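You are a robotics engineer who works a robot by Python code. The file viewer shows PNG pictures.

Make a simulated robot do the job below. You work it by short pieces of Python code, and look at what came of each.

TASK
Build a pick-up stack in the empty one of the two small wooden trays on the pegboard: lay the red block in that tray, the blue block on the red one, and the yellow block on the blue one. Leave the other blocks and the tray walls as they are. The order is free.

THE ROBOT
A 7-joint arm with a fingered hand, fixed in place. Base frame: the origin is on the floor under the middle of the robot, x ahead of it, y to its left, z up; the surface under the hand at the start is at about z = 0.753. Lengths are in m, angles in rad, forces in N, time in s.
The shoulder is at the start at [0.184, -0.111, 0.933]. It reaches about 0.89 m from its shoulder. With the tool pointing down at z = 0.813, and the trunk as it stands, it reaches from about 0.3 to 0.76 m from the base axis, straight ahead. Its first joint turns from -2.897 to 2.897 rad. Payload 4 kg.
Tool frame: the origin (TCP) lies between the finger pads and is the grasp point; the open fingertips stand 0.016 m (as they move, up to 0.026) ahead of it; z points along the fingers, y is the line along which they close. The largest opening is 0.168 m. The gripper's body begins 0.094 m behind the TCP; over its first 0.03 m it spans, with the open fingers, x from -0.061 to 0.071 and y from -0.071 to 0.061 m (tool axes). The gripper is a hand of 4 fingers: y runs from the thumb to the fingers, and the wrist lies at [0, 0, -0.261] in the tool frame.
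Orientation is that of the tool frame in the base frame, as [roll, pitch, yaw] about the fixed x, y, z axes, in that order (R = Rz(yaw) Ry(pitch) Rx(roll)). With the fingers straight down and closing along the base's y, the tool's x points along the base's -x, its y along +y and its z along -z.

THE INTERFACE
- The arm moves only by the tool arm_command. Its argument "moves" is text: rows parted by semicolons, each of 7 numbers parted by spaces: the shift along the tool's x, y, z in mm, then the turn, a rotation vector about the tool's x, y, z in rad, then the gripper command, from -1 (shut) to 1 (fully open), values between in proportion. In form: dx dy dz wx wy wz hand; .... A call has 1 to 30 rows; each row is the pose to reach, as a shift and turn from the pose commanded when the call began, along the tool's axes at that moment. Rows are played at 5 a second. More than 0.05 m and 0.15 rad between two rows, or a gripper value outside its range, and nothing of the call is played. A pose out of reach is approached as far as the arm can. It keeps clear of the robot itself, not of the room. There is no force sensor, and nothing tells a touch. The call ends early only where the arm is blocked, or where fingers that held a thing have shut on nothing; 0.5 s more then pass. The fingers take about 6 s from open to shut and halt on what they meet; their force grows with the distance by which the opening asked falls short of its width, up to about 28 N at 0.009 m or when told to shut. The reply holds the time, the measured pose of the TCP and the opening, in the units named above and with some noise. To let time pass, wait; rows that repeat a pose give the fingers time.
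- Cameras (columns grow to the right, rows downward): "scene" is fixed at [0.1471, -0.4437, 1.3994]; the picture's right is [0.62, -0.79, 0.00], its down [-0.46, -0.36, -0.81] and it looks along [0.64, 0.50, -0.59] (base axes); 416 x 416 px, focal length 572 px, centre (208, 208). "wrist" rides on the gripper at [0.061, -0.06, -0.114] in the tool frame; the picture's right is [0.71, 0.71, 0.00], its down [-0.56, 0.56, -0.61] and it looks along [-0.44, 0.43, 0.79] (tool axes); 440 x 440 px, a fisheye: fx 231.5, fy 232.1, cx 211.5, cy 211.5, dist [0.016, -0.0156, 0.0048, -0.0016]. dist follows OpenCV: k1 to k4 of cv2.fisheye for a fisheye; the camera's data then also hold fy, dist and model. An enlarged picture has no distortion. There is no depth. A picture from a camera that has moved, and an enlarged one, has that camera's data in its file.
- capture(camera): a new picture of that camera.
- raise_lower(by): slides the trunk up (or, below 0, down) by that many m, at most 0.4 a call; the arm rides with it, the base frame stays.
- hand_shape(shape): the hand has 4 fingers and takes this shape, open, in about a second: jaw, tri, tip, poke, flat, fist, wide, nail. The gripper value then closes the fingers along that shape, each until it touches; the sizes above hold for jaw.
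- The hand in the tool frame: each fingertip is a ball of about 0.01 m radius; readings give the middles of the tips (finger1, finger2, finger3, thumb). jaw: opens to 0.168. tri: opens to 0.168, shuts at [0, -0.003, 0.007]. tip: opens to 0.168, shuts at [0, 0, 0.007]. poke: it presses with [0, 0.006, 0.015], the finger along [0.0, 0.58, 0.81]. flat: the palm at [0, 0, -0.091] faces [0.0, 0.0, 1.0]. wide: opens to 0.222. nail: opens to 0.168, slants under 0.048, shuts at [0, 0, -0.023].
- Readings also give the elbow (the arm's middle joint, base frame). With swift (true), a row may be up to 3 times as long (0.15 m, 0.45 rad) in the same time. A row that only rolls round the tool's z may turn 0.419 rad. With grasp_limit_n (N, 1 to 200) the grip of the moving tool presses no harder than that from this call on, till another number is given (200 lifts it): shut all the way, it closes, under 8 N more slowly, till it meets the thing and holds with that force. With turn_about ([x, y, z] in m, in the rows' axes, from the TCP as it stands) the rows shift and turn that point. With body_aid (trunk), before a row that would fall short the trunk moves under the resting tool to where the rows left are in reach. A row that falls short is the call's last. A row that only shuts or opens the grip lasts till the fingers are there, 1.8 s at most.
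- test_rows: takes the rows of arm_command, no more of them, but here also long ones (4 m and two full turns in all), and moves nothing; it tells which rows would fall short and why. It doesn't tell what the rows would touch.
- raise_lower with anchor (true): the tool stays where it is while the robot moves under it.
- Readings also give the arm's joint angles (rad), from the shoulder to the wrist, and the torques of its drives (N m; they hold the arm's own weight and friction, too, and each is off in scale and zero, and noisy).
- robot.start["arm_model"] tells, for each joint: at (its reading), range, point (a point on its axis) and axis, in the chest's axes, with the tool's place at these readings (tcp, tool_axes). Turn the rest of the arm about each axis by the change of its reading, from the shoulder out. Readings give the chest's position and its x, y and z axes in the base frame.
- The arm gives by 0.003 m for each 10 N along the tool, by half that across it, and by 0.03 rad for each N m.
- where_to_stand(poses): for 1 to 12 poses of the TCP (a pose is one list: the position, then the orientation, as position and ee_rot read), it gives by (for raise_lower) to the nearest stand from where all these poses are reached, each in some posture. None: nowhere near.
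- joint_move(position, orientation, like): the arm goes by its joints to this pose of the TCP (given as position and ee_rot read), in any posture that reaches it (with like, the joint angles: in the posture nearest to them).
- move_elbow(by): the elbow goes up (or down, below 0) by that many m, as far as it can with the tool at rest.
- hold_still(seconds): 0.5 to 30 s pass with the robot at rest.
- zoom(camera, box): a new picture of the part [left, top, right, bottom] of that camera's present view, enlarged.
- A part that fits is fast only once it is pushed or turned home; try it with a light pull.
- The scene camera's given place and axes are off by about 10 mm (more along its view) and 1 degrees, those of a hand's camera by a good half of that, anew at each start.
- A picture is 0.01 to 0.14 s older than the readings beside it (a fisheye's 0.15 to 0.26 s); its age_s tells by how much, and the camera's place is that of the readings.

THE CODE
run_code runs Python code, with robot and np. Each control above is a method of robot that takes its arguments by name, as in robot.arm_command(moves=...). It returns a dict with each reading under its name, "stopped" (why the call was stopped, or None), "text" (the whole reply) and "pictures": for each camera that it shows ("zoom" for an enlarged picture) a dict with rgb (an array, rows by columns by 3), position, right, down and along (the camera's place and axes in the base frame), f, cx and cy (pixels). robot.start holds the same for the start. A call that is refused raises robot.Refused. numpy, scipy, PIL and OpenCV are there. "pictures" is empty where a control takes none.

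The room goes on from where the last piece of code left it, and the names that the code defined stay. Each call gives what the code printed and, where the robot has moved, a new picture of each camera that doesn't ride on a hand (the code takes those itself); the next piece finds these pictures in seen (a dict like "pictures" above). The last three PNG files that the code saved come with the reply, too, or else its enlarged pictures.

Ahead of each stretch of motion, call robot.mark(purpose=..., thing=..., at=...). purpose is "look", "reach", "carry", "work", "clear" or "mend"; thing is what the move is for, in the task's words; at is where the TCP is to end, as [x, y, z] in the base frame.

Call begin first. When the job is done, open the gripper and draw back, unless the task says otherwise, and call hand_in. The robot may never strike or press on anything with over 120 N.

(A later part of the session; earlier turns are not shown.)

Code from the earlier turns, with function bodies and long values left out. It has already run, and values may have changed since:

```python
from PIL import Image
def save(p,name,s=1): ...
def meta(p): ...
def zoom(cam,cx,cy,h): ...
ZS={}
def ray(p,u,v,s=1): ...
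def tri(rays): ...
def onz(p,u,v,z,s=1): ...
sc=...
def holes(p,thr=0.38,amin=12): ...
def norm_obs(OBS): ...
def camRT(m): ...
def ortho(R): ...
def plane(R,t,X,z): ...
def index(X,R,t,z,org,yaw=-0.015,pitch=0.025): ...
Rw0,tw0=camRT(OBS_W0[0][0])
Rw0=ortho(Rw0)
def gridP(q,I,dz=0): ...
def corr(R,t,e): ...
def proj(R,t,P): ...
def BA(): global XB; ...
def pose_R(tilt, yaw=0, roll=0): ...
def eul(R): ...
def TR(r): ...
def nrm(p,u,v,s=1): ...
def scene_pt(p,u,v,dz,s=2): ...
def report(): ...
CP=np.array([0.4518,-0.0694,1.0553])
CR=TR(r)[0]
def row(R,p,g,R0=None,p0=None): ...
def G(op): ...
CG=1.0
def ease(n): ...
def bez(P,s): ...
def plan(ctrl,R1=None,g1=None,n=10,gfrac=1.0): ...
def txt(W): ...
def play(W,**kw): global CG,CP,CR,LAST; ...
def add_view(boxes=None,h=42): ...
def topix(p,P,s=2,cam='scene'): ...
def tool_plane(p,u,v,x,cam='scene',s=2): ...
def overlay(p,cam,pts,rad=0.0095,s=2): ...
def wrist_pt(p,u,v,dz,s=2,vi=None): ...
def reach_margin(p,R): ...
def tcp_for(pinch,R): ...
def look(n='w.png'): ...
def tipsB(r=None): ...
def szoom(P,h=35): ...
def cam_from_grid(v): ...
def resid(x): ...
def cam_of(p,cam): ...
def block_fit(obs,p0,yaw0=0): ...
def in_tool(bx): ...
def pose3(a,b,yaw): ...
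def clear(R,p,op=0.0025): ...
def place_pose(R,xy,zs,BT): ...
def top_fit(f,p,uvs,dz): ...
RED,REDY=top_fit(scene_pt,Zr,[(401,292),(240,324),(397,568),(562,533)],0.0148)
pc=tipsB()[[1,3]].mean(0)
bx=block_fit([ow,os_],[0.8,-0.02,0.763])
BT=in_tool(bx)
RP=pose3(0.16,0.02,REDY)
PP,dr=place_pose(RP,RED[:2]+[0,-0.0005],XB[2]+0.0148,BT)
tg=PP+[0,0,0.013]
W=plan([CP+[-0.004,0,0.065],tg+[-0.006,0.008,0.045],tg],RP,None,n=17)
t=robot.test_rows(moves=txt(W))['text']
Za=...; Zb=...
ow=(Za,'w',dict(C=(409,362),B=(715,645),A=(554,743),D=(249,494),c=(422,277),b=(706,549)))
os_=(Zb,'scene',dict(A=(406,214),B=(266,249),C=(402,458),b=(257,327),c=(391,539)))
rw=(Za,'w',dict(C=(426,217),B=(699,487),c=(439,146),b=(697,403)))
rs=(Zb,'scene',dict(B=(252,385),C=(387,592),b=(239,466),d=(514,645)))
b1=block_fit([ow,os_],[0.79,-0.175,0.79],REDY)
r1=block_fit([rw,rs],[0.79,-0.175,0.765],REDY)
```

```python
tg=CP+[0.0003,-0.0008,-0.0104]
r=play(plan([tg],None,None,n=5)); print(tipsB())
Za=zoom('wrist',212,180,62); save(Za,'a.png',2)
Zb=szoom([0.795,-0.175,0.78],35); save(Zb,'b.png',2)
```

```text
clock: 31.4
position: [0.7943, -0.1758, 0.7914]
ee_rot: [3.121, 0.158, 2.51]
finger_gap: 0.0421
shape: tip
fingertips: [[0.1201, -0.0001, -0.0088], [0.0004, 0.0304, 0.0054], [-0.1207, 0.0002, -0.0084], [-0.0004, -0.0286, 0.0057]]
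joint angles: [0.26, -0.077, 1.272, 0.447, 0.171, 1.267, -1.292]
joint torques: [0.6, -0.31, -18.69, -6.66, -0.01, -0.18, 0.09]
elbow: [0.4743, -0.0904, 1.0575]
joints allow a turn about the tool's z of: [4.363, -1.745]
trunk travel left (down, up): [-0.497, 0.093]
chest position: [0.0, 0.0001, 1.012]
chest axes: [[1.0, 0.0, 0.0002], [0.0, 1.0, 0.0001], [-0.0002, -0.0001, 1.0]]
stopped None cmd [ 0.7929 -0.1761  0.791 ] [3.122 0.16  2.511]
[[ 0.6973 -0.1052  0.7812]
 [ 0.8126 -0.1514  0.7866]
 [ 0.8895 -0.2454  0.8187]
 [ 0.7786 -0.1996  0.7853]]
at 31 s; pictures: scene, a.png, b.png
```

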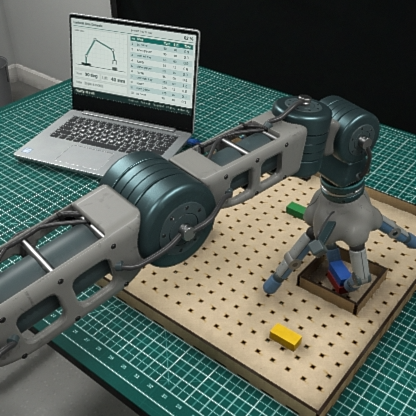

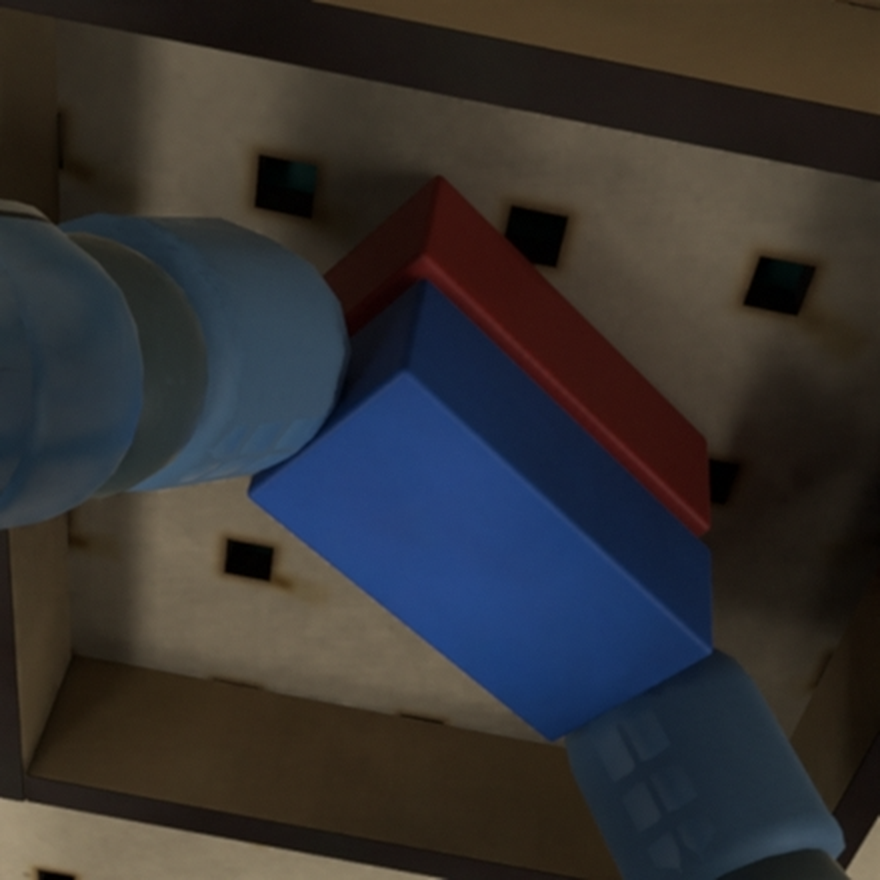

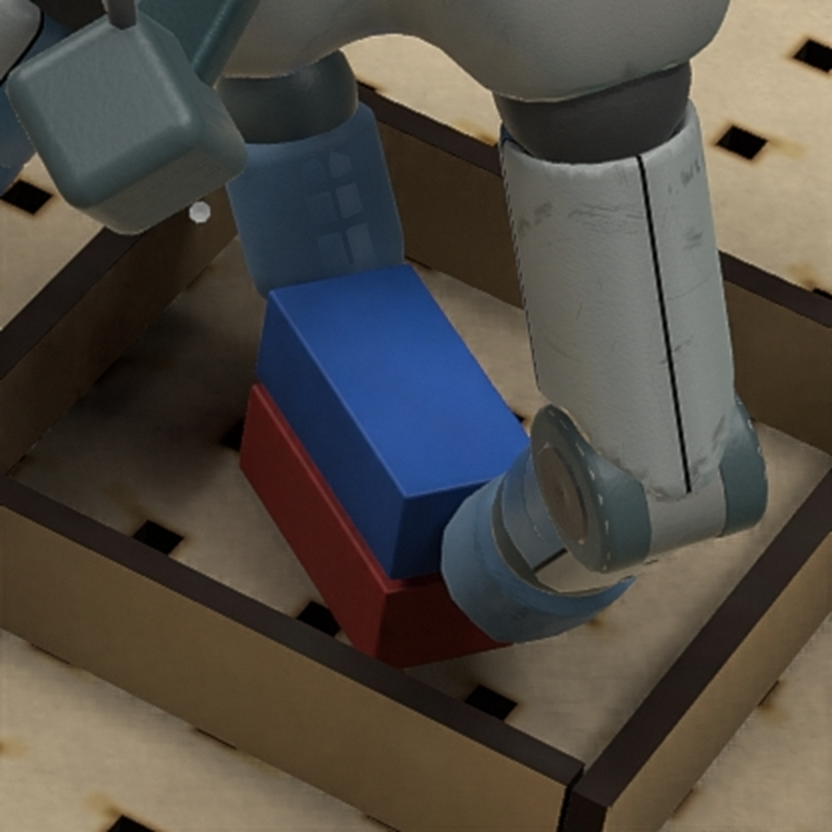

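```python
YEL,YY=top_fit(scene_pt,ZS['yellow'],[sc['yellow'][k] for k in 'ABCD'],0.0148)
robot.mark(purpose='clear',thing='blue block',at=(CP+[0,0,0.02]).tolist())
p=CP.copy()
W=[(CR,p,G(0.049))]+[(CR,p+[dx,0,dz],G(o)) for dx,dz,o in ((0,0.002,0.053),(-0.001,0.009,0.056),(-0.003,0.018,0.056))]
r=play(W)
R=pose_R(0.14,0.003); OFF=np.array([0,0,-0.0005])
GY=tcp_for([YEL[0]-0.001,YEL[1],0.7687],R); tg=GY+[0,0,0.02]
W=plan([CP+[-0.015,0,0.035],tg+[0.01,0,0.055],tg],R,G(0.056),n=15); W.append(W[-1])
robot.mark(purpose='reach',thing='yellow block',at=GY.tolist())
r=play(W); print(tipsB())
Za=zoom('wrist',212,180,62); Image.fromarray(overlay(Za,'w',tipsB())).save('b.png')
Zr=szoom([0.795,-0.175,0.78],35); save(Zr,'c.png',2)
```

```text
[ 0.6423 -0.1684  0.7696] yaw -0.0031 len 0.0418
clock: 33.1
position: [0.7907, -0.175, 0.8094]
ee_rot: [3.121, 0.158, 2.51]
finger_gap: 0.0571
shape: tip
fingertips: [[0.1237, -0.0002, -0.0129], [0.0002, 0.0366, 0.0058], [-0.1237, 0.0001, -0.013], [0.0002, -0.0367, 0.0062]]
joint angles: [0.271, -0.091, 1.211, 0.501, 0.176, 1.274, -1.293]
joint torques: [0.37, 0.04, -18.55, -7.39, 0.1, -0.03, 0.04]
elbow: [0.4737, -0.0896, 1.0697]
joints allow a turn about the tool's z of: [4.363, -1.571]
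trunk travel left (down, up): [-0.497, 0.093]
chest position: [0.0001, 0.0001, 1.012]
chest axes: [[1.0, 0.0, 0.0001], [0.0, 1.0, 0.0001], [-0.0001, -0.0001, 1.0]]
stopped None cmd [ 0.7899 -0.1761  0.809 ] [3.122 0.16  2.511]
clock: 36.4
position: [0.6415, -0.1678, 0.7954]
ee_rot: [3.141, 0.136, 3.141]
finger_gap: 0.0571
shape: tip
fingertips: [[0.1237, -0.0002, -0.0129], [0.0002, 0.0366, 0.0058], [-0.1237, 0.0001, -0.013], [0.0002, -0.0367, 0.0062]]
joint angles: [0.749, -0.618, 0.618, 1.632, -0.024, 0.754, -1.686]
joint torques: [0.07, 0.23, -14.3, -6.46, 0.09, 0.01, 0.07]
elbow: [0.3609, -0.1367, 1.2062]
joints allow a turn about the tool's z of: [4.887, -1.396]
trunk travel left (down, up): [-0.497, 0.093]
chest position: [0.0004, 0.0002, 1.0122]
chest axes: [[1.0, 0.0, -0.0003], [0.0, 1.0, 0.0], [0.0003, 0.0, 1.0]]
stopped None cmd [ 0.6405 -0.1687  0.7953] [-3.142  0.14  -3.139]
[[ 0.5172 -0.1679  0.7914]
 [ 0.6421 -0.1312  0.7896]
 [ 0.7623 -0.1678  0.8251]
 [ 0.6421 -0.2045  0.7892]]
at 36 s; pictures: scene, b.png, c.png
```

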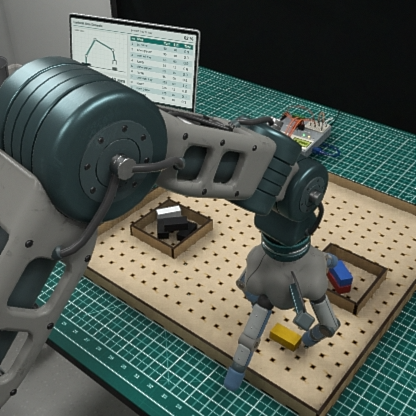

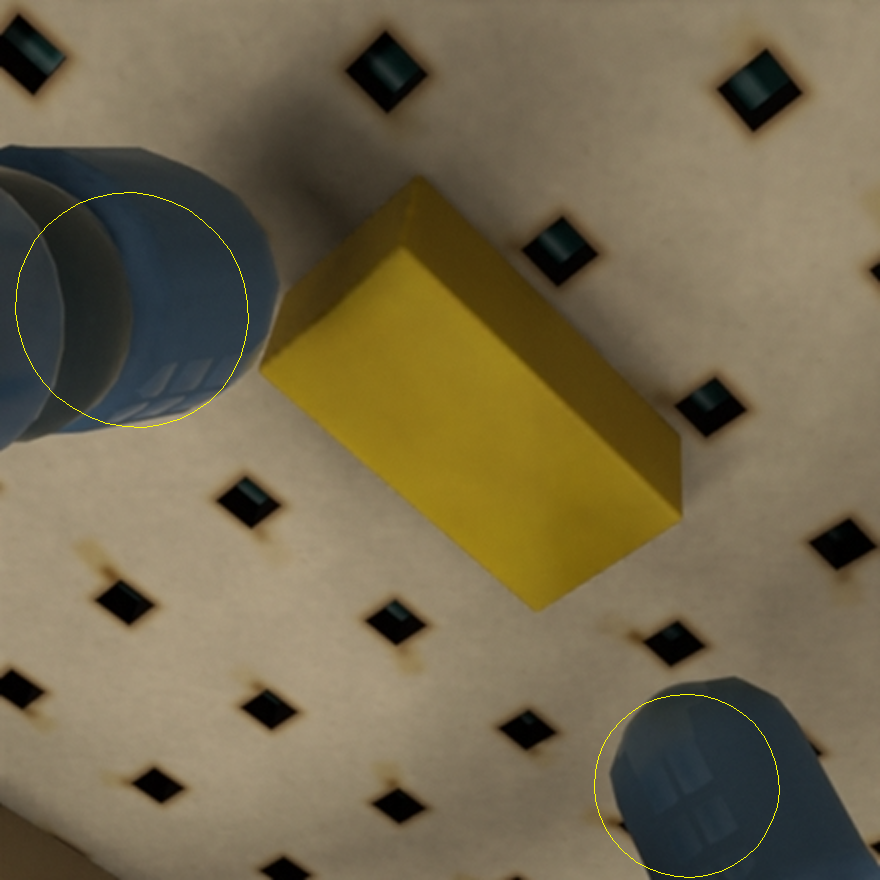

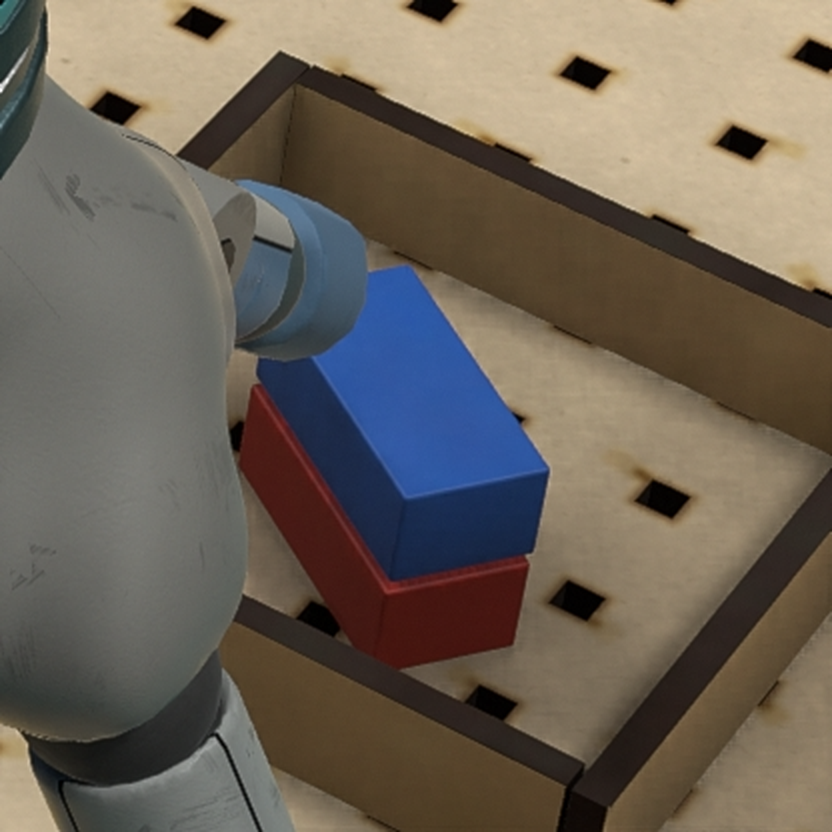

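```python
b,_=top_fit(wrist_pt,Za,[(537,612),(684,519),(402,245),(259,372)],0.0148)
Rt0,pt0=TR(robot.start); RC=Rt0.T@Rw0; TC=Rt0.T@(tw0-pt0); print(TC)
def tcp_from_cam(p):
    R,t=camRT(p); Rt=ortho(R)@RC.T; return t-Rt@TC,eul(Rt)
print(tcp_from_cam(Za))
bb=block_fit([(Zr,'scene',dict(A=(410,266),C=(406,498),D=(549,469),c=(391,580),d=(533,551),b=(257,375)))],[0.79,-0.175,0.78],REDY)
for k,uv,dz in (('blue c',(391,580),0.0148),('red C',(387,592),0.0148),('blue d',(533,551),0.0148),('red D',(529,562),0.0148),('blue C',(406,498),0.0296),('blue C',(406,498),0.030)): print(k,scene_pt(Zr,*uv,dz))
```

```text
[ 0.6404 -0.1673  0.7696] yaw 0.0024 len 0.0416
[ 0.0605 -0.0595 -0.1141]
(array([ 0.6397, -0.1683,  0.7942]), [-3.1389480825311664, 0.13898462309695758, -3.1384694615718174])
block [ 0.7939 -0.1733  0.7794 -0.0073  0.0001 -0.6309] rms mm 0.04
blue c [ 0.7759 -0.1831  0.7696]
red C [ 0.7736 -0.1838  0.7696]
blue d [ 0.7925 -0.1952  0.7696]
red D [ 0.7903 -0.1958  0.7696]
blue C [ 0.776  -0.183   0.7844]
blue C [ 0.7756 -0.1832  0.7848]
at 36 s; pictures: none, as the robot has not moved
```

```python
tg=CP+[0.0006,0.0004,-0.0198]
W=plan([tg],None,None,n=6)
W+=[(W[-1][0],W[-1][1],G(o)) for o in (0.037,0.037)]
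r=play(W,grasp_limit_n=1.5); print(tipsB())
Za=zoom('wrist',212,190,62); save(Za,'a.png',2); print(tcp_from_cam(Za))
Zb=szoom([0.64,-0.168,0.775],45); save(Zb,'b.png',2)
```

```text
clock: 38.4
position: [0.642, -0.1677, 0.776]
ee_rot: [-3.139, 0.141, 3.138]
finger_gap: 0.0486
shape: tip
fingertips: [[0.1185, 0.0001, -0.0093], [0.0001, 0.0327, 0.0054], [-0.1195, 0.0001, -0.0078], [0.0008, -0.0327, 0.0064]]
joint angles: [0.745, -0.613, 0.663, 1.632, -0.021, 0.709, -1.688]
joint torques: [-0.34, -0.37, -12.09, -4.51, -0.06, -0.03, 0.0]
elbow: [0.3699, -0.1404, 1.1973]
joints allow a turn about the tool's z of: [4.887, -1.396]
trunk travel left (down, up): [-0.497, 0.093]
chest position: [-0.0003, 0.0002, 1.0123]
chest axes: [[1.0, 0.0, 0.0004], [0.0, 1.0, 0.0], [-0.0004, 0.0, 1.0]]
stopped None cmd [ 0.6411 -0.1683  0.7755] [-3.142  0.14  -3.139]
[[ 0.5234 -0.1671  0.7686]
 [ 0.6428 -0.135   0.7706]
 [ 0.7592 -0.168   0.8005]
 [ 0.642  -0.2004  0.7696]]
(array([ 0.6432, -0.1691,  0.7766]), [-3.1373215984538807, 0.13875096942259524, -3.140186435955329])
at 38 s; pictures: scene, a.png, b.png
```

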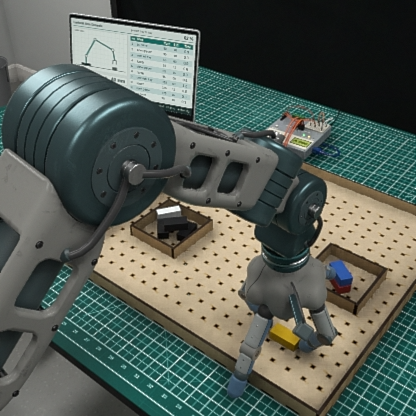

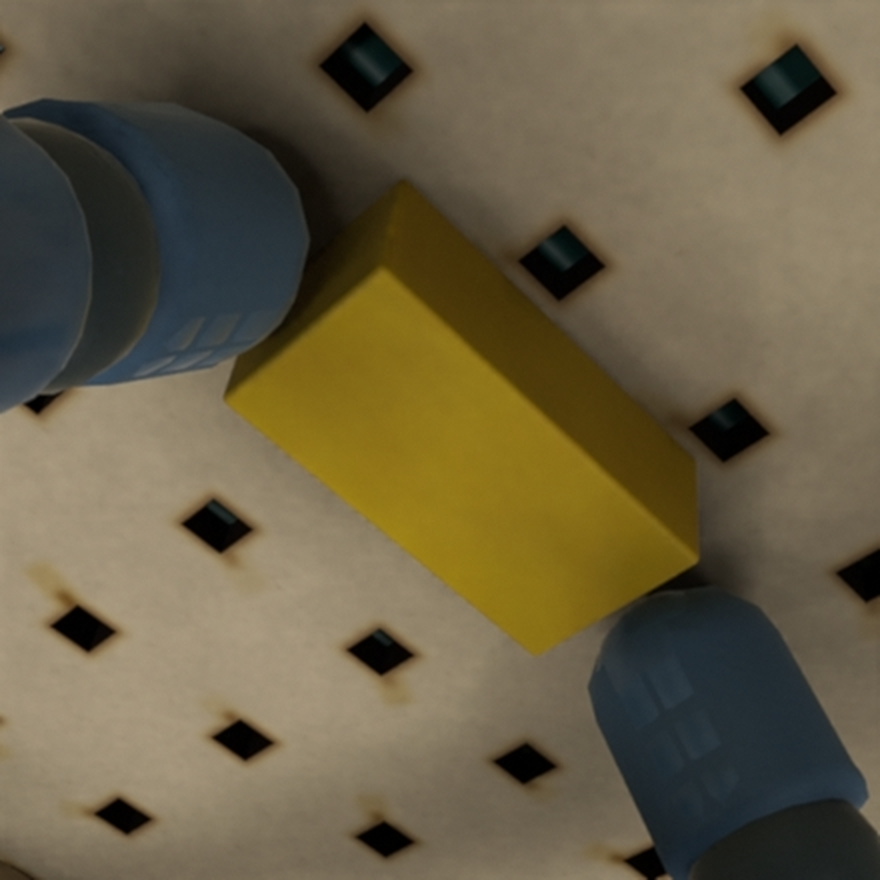

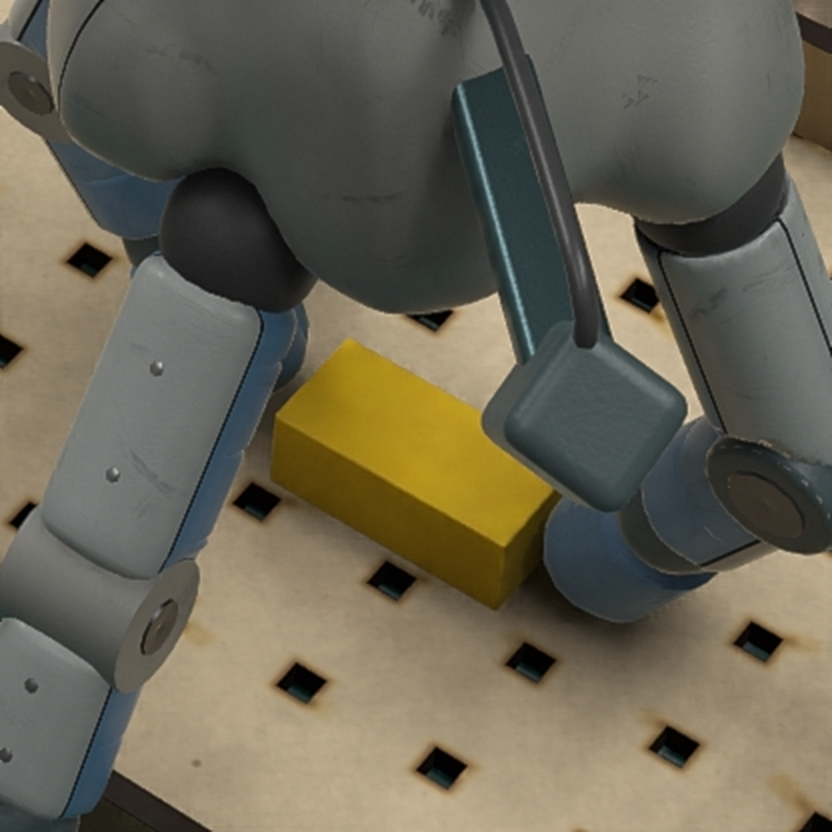

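```python
p=CP+[-0.0005,0.0004,0.0016]
r=play([(CR,p,CG)]*3); print(tipsB())
Za=zoom('wrist',212,190,62); save(Za,'a.png',2); print(tcp_from_cam(Za))
Zb=szoom([0.60,-0.168,0.775],55); save(Zb,'b.png',2)
```

```text
clock: 39.4
position: [0.6417, -0.1673, 0.776]
ee_rot: [-3.138, 0.139, 3.14]
finger_gap: 0.0465
shape: tip
fingertips: [[0.1183, -0.0002, -0.0073], [-0.0003, 0.0311, 0.0057], [-0.1202, -0.0003, -0.0087], [0.0, -0.032, 0.0061]]
joint angles: [0.745, -0.614, 0.66, 1.635, -0.019, 0.709, -1.688]
joint torques: [-0.04, -0.29, -13.34, -5.11, -0.14, 0.1, 0.05]
elbow: [0.3729, -0.1366, 1.1994]
joints allow a turn about the tool's z of: [4.887, -1.396]
trunk travel left (down, up): [-0.497, 0.093]
chest position: [0.0, 0.0002, 1.0122]
chest axes: [[1.0, 0.0, 0.0001], [0.0, 1.0, 0.0], [-0.0001, 0.0, 1.0]]
stopped None cmd [ 0.6406 -0.1679  0.7771] [-3.142  0.14  -3.139]
[[ 0.5235 -0.1673  0.7668]
 [ 0.6429 -0.1362  0.7703]
 [ 0.7595 -0.1678  0.8013]
 [ 0.6425 -0.1993  0.7701]]
(array([ 0.6429, -0.1688,  0.7767]), [-3.1355614666297695, 0.13789744671376747, -3.1387503656882014])
at 39 s; pictures: scene, a.png, b.png
```

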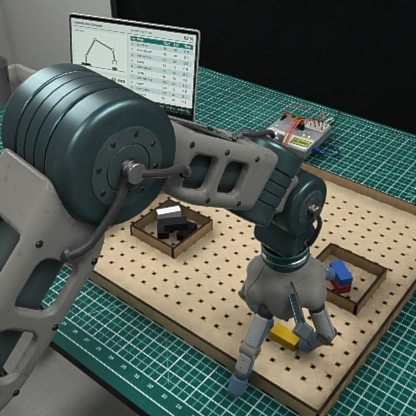

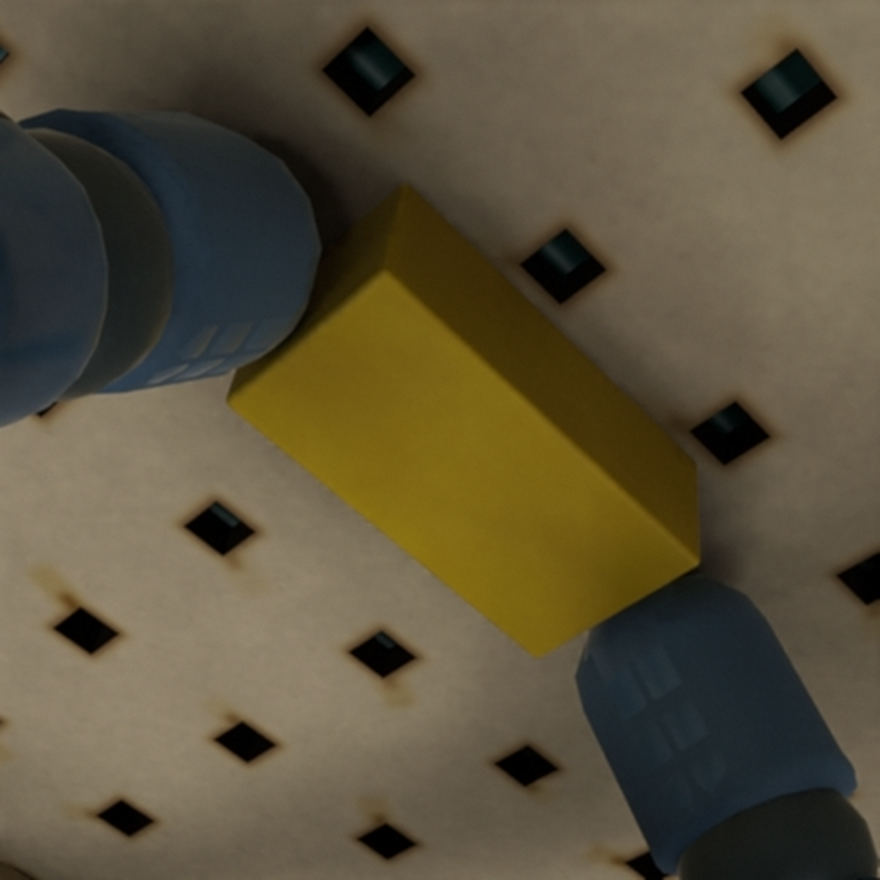

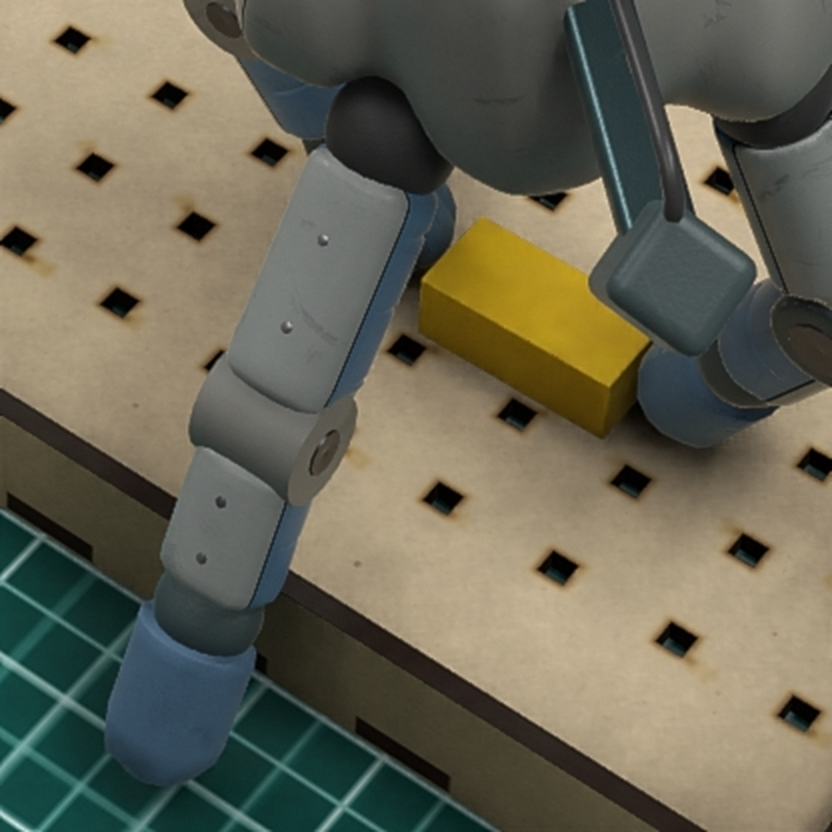

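```python
p=CP+[0,0,0.0013]
r=play([(CR,p,CG)]*3); print(tipsB())
Za=zoom('wrist',212,190,62); save(Za,'a.png',2); print(tcp_from_cam(Za))
Zb=szoom([0.64,-0.168,0.775],45); save(Zb,'b.png',2)
```

```text
clock: 40.3
position: [0.6415, -0.1681, 0.7772]
ee_rot: [-3.139, 0.139, 3.14]
finger_gap: 0.0439
shape: tip
fingertips: [[0.1183, -0.0002, -0.0073], [-0.0007, 0.0296, 0.0065], [-0.1202, -0.0003, -0.0087], [0.0001, -0.0308, 0.0061]]
joint angles: [0.744, -0.614, 0.66, 1.634, -0.021, 0.71, -1.686]
joint torques: [0.41, -0.07, -14.23, -5.92, -0.12, -0.05, 0.06]
elbow: [0.3729, -0.1366, 1.1994]
joints allow a turn about the tool's z of: [4.887, -1.396]
trunk travel left (down, up): [-0.497, 0.093]
chest position: [0.0001, 0.0002, 1.0122]
chest axes: [[1.0, 0.0001, 0.0], [-0.0001, 1.0, 0.0], [0.0, 0.0, 1.0]]
stopped None cmd [ 0.6406 -0.1679  0.7784] [-3.142  0.14  -3.139]
[[ 0.5233 -0.1681  0.768 ]
 [ 0.6432 -0.1385  0.7708]
 [ 0.7593 -0.1686  0.8025]
 [ 0.6422 -0.1989  0.7712]]
(array([ 0.6422, -0.1682,  0.7769]), [-3.135591467492209, 0.13710113065322949, -3.140196441042572])
at 40 s; pictures: scene, a.png, b.png
```

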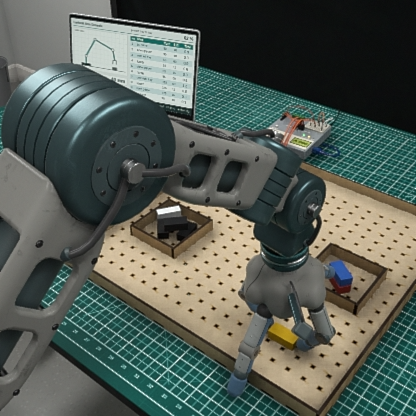

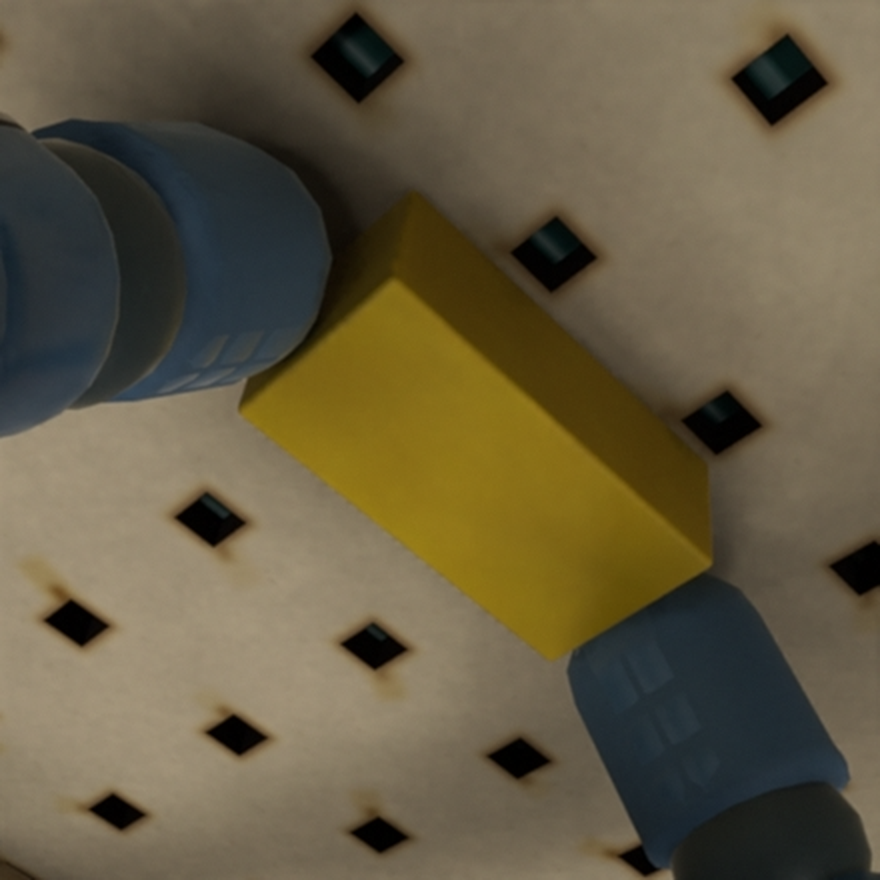

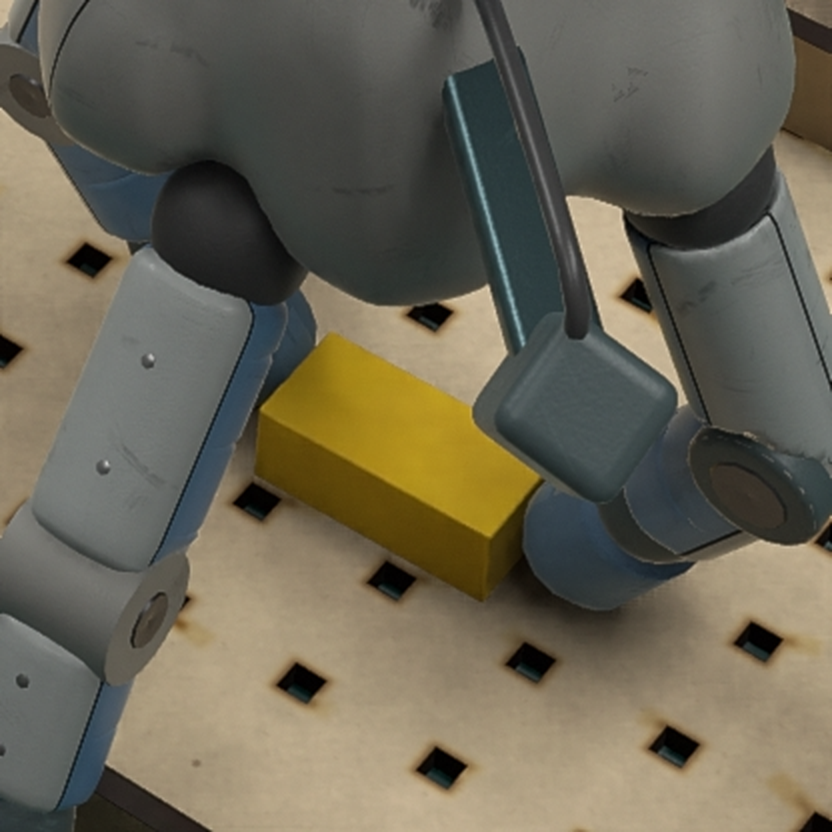

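```python
p=CP.copy()
robot.mark(purpose='carry',thing='yellow block',at=[0.794,-0.175,0.807])
r=play([(CR,p+[0,0,dz],CG) for dz in (0.0006,0.0008,0.001,0.0013,0.003,0.008,0.015,0.02)]); print(tipsB())
Za=zoom('wrist',212,190,62); save(Za,'a.png',2); print(tcp_from_cam(Za))
Zb=szoom([0.64,-0.168,0.785],45); save(Zb,'b.png',2)
```

```text
clock: 42.4
position: [0.6417, -0.1672, 0.7977]
ee_rot: [-3.141, 0.139, 3.14]
finger_gap: 0.041
shape: tip
fingertips: [[0.1183, -0.0002, -0.0073], [-0.0007, 0.0296, 0.0065], [-0.1202, -0.0003, -0.0087], [0.0005, -0.0296, 0.0072]]
joint angles: [0.744, -0.613, 0.611, 1.635, -0.023, 0.759, -1.684]
joint torques: [0.25, 0.16, -14.17, -6.47, 0.01, -0.07, 0.04]
elbow: [0.3609, -0.1375, 1.2092]
joints allow a turn about the tool's z of: [4.887, -1.396]
trunk travel left (down, up): [-0.497, 0.093]
chest position: [0.0002, 0.0001, 1.0122]
chest axes: [[1.0, 0.0, -0.0001], [0.0, 1.0, 0.0001], [0.0001, -0.0001, 1.0]]
stopped None cmd [ 0.6406 -0.1679  0.7984] [-3.142  0.14  -3.139]
[[ 0.5235 -0.1672  0.7885]
 [ 0.6433 -0.1376  0.7913]
 [ 0.7595 -0.1677  0.823 ]
 [ 0.6422 -0.1968  0.7905]]
(array([ 0.6418, -0.1667,  0.7968]), [-3.139000695299615, 0.13686788706752218, -3.139555128113543])
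at 42 s; pictures: scene, a.png, b.png
```

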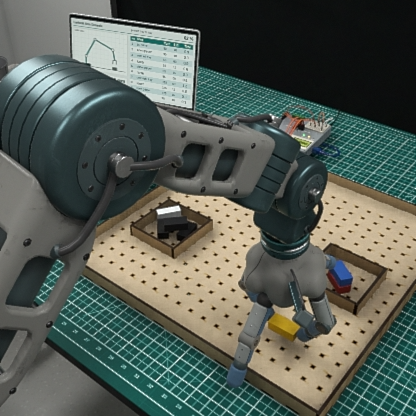

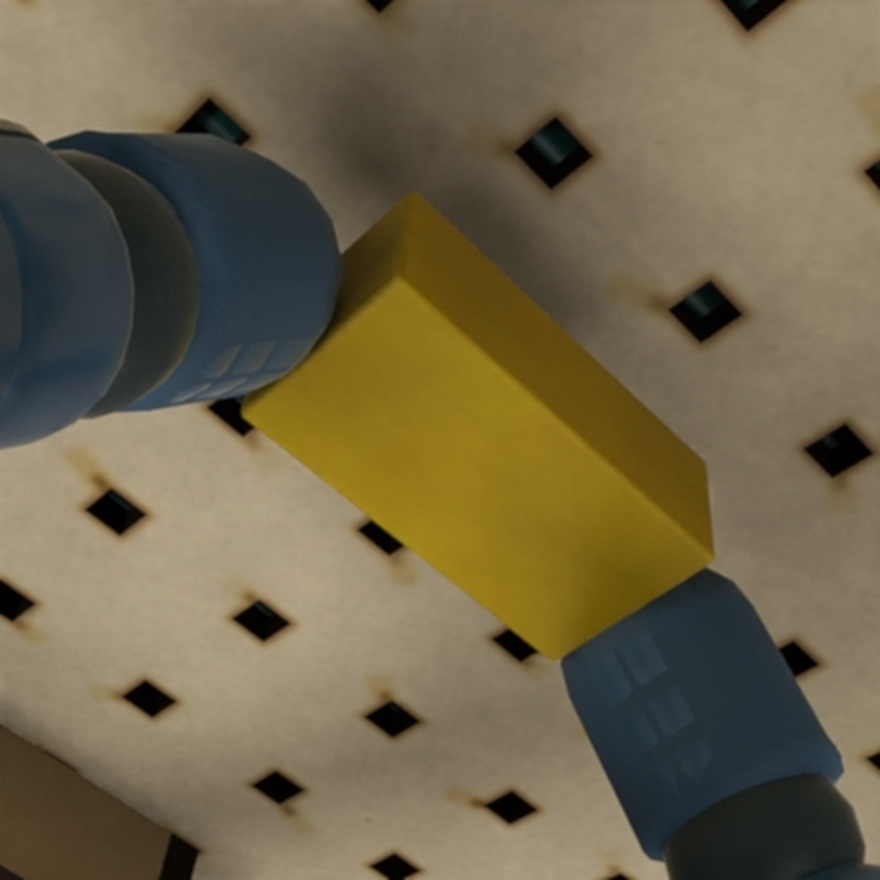

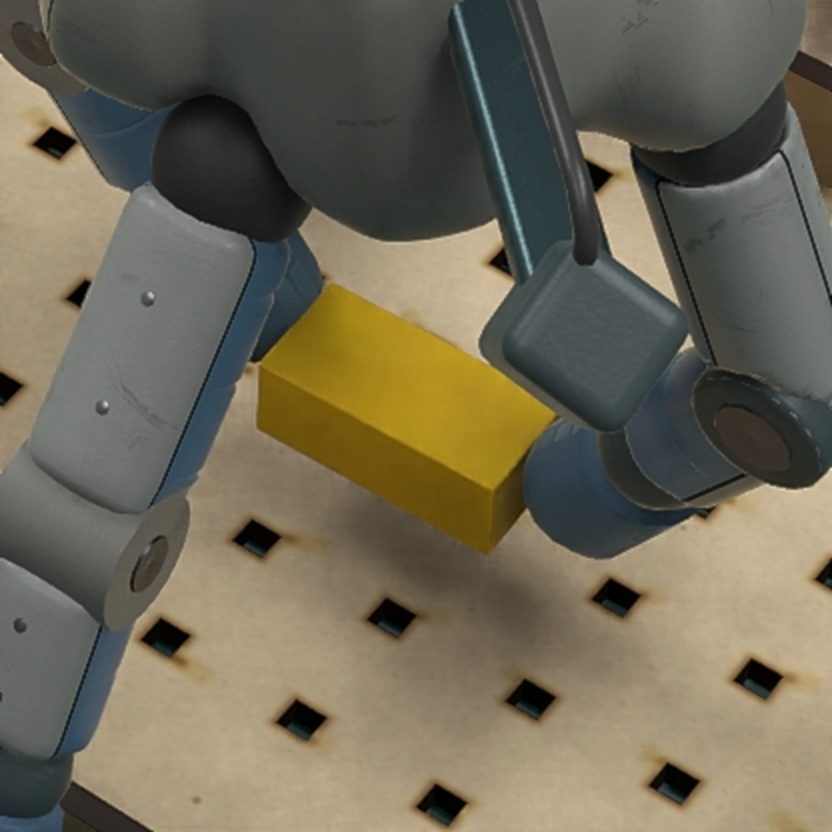

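```python
ow=(Za,'w',dict(C=(400,276),B=(716,558),A=(555,661),D=(239,414),c=(414,190),b=(707,463)))
os_=(Zb,'scene',dict(A=(333,283),B=(260,363),C=(493,490),b=(256,427),c=(488,556)))
block_fit([ow],[0.64,-0.168,0.783]); bx=block_fit([ow,os_],[0.64,-0.168,0.783]); BT=in_tool(bx); print(BT)
RP=pose3(0.165,0.015,REDY-bx[5]*0.7); PP,dr=place_pose(RP,RED[:2]+[-0.0005,-0.0008],0.756+0.0296,BT); print(PP,dr,clear(RP,PP))
tg=PP+[0,0,0.012]
W=plan([CP+[0,0,0.06],tg+[-0.02,0,0.04],tg],RP,None,n=17); W.append(W[-1])
for w in W: print(np.round(w[1],3),np.round(w[1]+w[0]@[0.119,0,-0.008],3),clear(w[0],w[1])['reach'])
t=robot.test_rows(moves=txt(W))['text']; print(t)
if t.startswith('every') and min(clear(w[0],w[1])['reach'] for w in W)>1.5:
    robot.mark(purpose='carry',thing='yellow block',at=PP.tolist())
    r=play(W); print(tipsB())
    Za=zoom('wrist',212,175,66); save(Za,'a.png',2); print(tcp_from_cam(Za))
    Zb=szoom([0.795,-0.175,0.79],35); save(Zb,'b.png',2)
```

```text
block [ 0.6403 -0.1649  0.7842 -0.0166 -0.0336  0.012 ] rms mm 0.06
block [ 0.6403 -0.1651  0.7837 -0.0073 -0.0353  0.0174] rms mm 0.37
(array([[-0.9945,  0.0196, -0.1034],
       [ 0.0191,  0.9998,  0.006 ],
       [ 0.1035,  0.004 , -0.9946]]), array([0.0033, 0.0021, 0.0137]))
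[ 0.793  -0.1763  0.8078] 0.0007755232971806171 {'f2': [53.4, 32.2, 63.9, 22.7, 36.1], 'th': [20.6, 66.7, 19.3, 67.4, 35.2], 'side': 30.8, 'reach': 3.8}
[ 0.641 -0.168  0.8  ] [ 0.522 -0.168  0.792] 147.4
[ 0.641 -0.168  0.805] [ 0.522 -0.165  0.797] 146.6
[ 0.644 -0.168  0.813] [ 0.525 -0.162  0.804] 143.8
[ 0.649 -0.168  0.822] [ 0.531 -0.158  0.813] 137.7
[ 0.659 -0.169  0.831] [ 0.541 -0.153  0.821] 128.1
[ 0.671 -0.17   0.838] [ 0.554 -0.148  0.828] 115.7
[ 0.685 -0.171  0.843] [ 0.57  -0.143  0.833] 101.5
[ 0.701 -0.172  0.846] [ 0.587 -0.138  0.836] 86.5
[ 0.717 -0.173  0.847] [ 0.606 -0.132  0.837] 71.2
[ 0.733 -0.174  0.847] [ 0.624 -0.127  0.836] 56.2
[ 0.748 -0.174  0.845] [ 0.642 -0.122  0.834] 42.2
[ 0.762 -0.175  0.841] [ 0.658 -0.117  0.83 ] 29.5
[ 0.774 -0.176  0.837] [ 0.673 -0.113  0.825] 18.9
[ 0.783 -0.176  0.831] [ 0.684 -0.11   0.82 ] 10.9
[ 0.789 -0.176  0.826] [ 0.692 -0.108  0.814] 5.7
[ 0.792 -0.176  0.821] [ 0.697 -0.106  0.81 ] 3.2
[ 0.793 -0.176  0.82 ] [ 0.698 -0.105  0.808] 2.6
[ 0.793 -0.176  0.82 ] [ 0.698 -0.105  0.808] 2.6
every row is in reach
fingertips at the last pose, as now bent (base frame): [[0.7, -0.106, 0.806], [0.812, -0.153, 0.813], [0.887, -0.247, 0.847], [0.777, -0.201, 0.812]]
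clock: 46.6
position: [0.7931, -0.1742, 0.8191]
ee_rot: [3.123, 0.165, 2.497]
finger_gap: 0.041
shape: tip
fingertips: [[0.1183, -0.0002, -0.0073], [-0.0007, 0.0296, 0.0065], [-0.1215, 0.0003, -0.0085], [0.0005, -0.0296, 0.0072]]
joint angles: [0.202, -0.016, 1.251, 0.389, 0.251, 1.337, -1.363]
joint torques: [0.42, -0.02, -18.98, -6.9, 0.18, -0.18, 0.0]
elbow: [0.4777, -0.08, 1.0616]
joints allow a turn about the tool's z of: [4.363, -1.571]
trunk travel left (down, up): [-0.497, 0.093]
chest position: [0.0009, -0.0002, 1.0132]
chest axes: [[1.0, 0.0, -0.0002], [0.0, 1.0, -0.0001], [0.0002, 0.0001, 1.0]]
stopped None cmd [ 0.793  -0.1763  0.8198] [3.127 0.165 2.499]
[[ 0.6987 -0.1036  0.8069]
 [ 0.8123 -0.1514  0.8133]
 [ 0.8879 -0.2453  0.8474]
 [ 0.776  -0.1982  0.8114]]
(array([ 0.792 , -0.1756,  0.8187]), [3.1258916997015316, 0.16614552607581157, 2.4994839770773885])
at 47 s; pictures: scene, a.png, b.png
```

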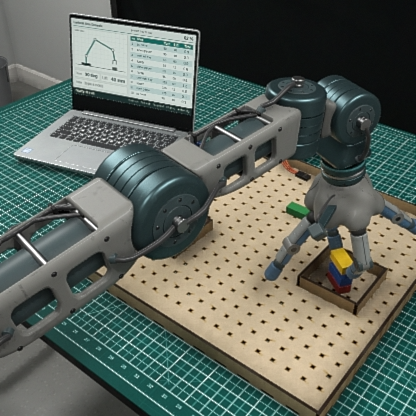

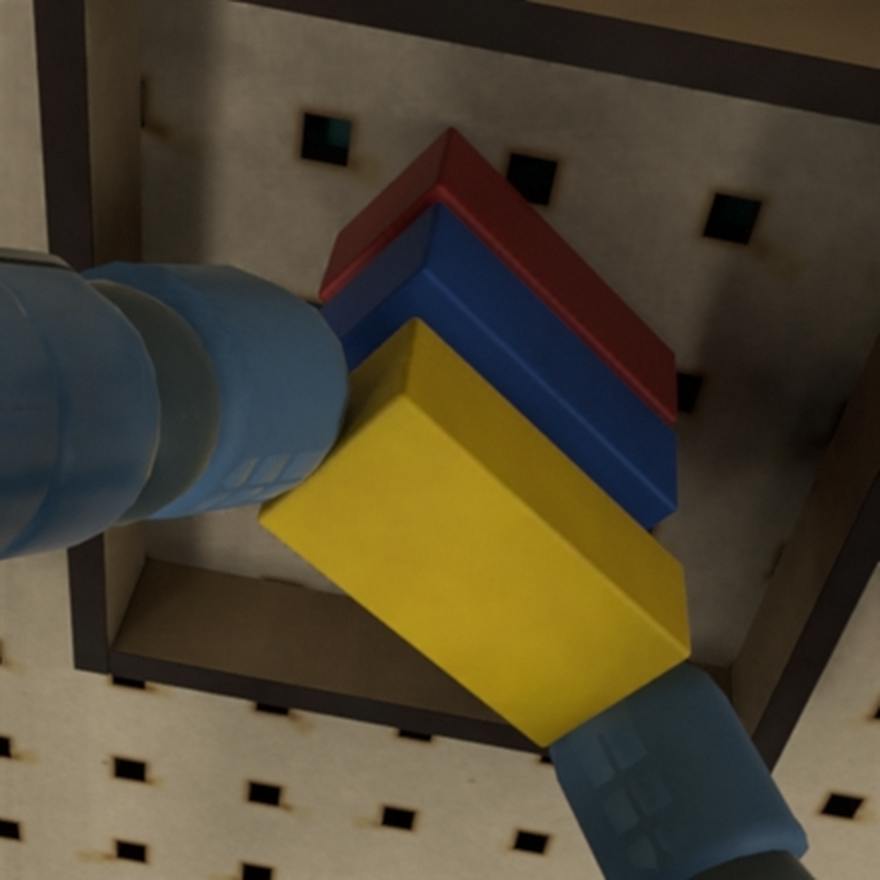

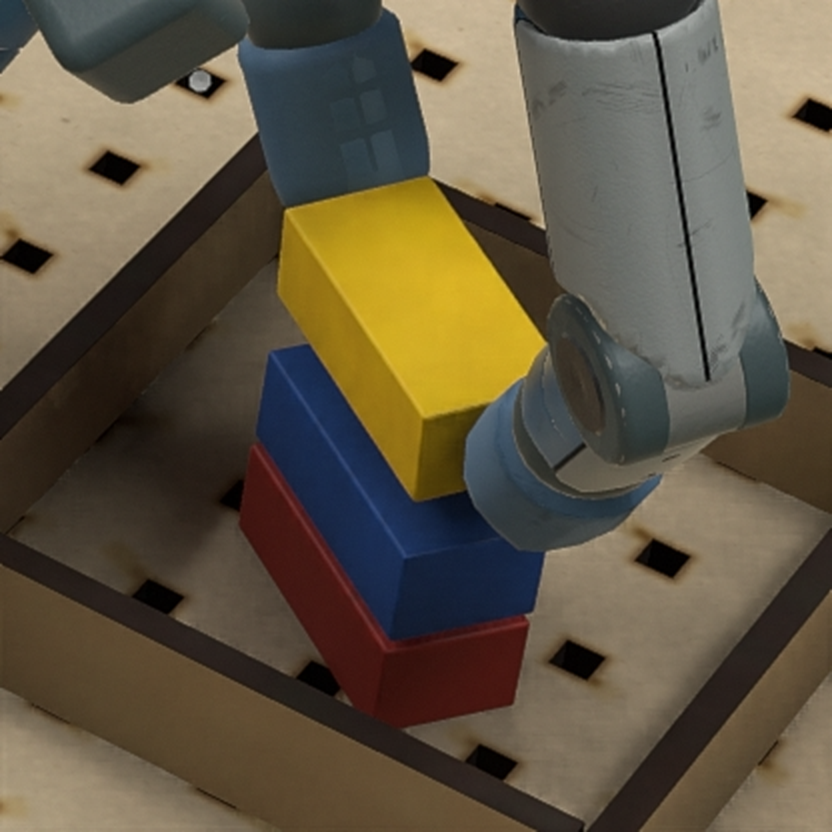

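```python
ow=(Za,'w',dict(C=(404,394),B=(692,655),A=(545,748),D=(258,517),c=(415,316),b=(684,566)))
os_=(Zb,'scene',dict(A=(429,176),B=(286,209),C=(425,419),b=(277,291),c=(414,502)))
rw=(Za,'w',dict(C=(426,267),B=(677,507),c=(439,201),b=(677,422)))
rs=(Zb,'scene',dict(B=(270,352),C=(406,558),b=(257,435),c=(391,640),d=(533,611)))
b1=block_fit([ow,os_],[0.79,-0.175,0.80],REDY); r1=block_fit([rw,rs],[0.79,-0.175,0.78],REDY); d=b1-r1; print(d)
assert np.abs(d[:2]).max()<0.005 and 0.022<d[2]<0.03
tg=CP+[-d[0]-0.001,-d[1],-(d[2]-0.0150)]
print(tg)
r=play(plan([tg],None,None,n=6)); print(tipsB())
Za=zoom('wrist',212,175,66); save(Za,'a.png',2); print(tcp_from_cam(Za))
Zb=szoom([0.795,-0.175,0.79],35); save(Zb,'b.png',2)
```

```text
block [ 0.7924 -0.1732  0.8061  0.017  -0.0576 -0.6287] rms mm 0.13
block [ 0.7926 -0.1738  0.7803 -0.0238  0.0124 -0.6298] rms mm 0.31
[-0.0002  0.0006  0.0257  0.0408 -0.07    0.0011]
[ 0.7922 -0.177   0.809 ]
clock: 48.2
position: [0.7933, -0.1778, 0.8083]
ee_rot: [3.124, 0.167, 2.495]
finger_gap: 0.041
shape: tip
fingertips: [[0.1183, -0.0002, -0.0073], [-0.0007, 0.0296, 0.0065], [-0.1215, 0.0003, -0.0085], [-0.0002, -0.0301, 0.0048]]
joint angles: [0.197, 0.0, 1.234, 0.452, 0.209, 1.293, -1.33]
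joint torques: [0.44, -0.23, -18.8, -7.25, -0.01, -0.03, 0.09]
elbow: [0.4763, -0.0837, 1.0651]
joints allow a turn about the tool's z of: [4.363, -1.571]
trunk travel left (down, up): [-0.497, 0.093]
chest position: [-0.0005, -0.0012, 1.0093]
chest axes: [[1.0, 0.0, -0.0001], [0.0, 1.0, 0.0002], [0.0001, -0.0002, 1.0]]
stopped None cmd [ 0.7922 -0.177   0.809 ] [3.127 0.165 2.499]
[[ 0.699  -0.1071  0.7958]
 [ 0.8125 -0.1551  0.8025]
 [ 0.8879 -0.249   0.8369]
 [ 0.7761 -0.2024  0.8031]]
(array([ 0.7934, -0.177 ,  0.8076]), [3.1271345416628873, 0.165700459643648, 2.498378550765976])
at 48 s; pictures: scene, a.png, b.png
```

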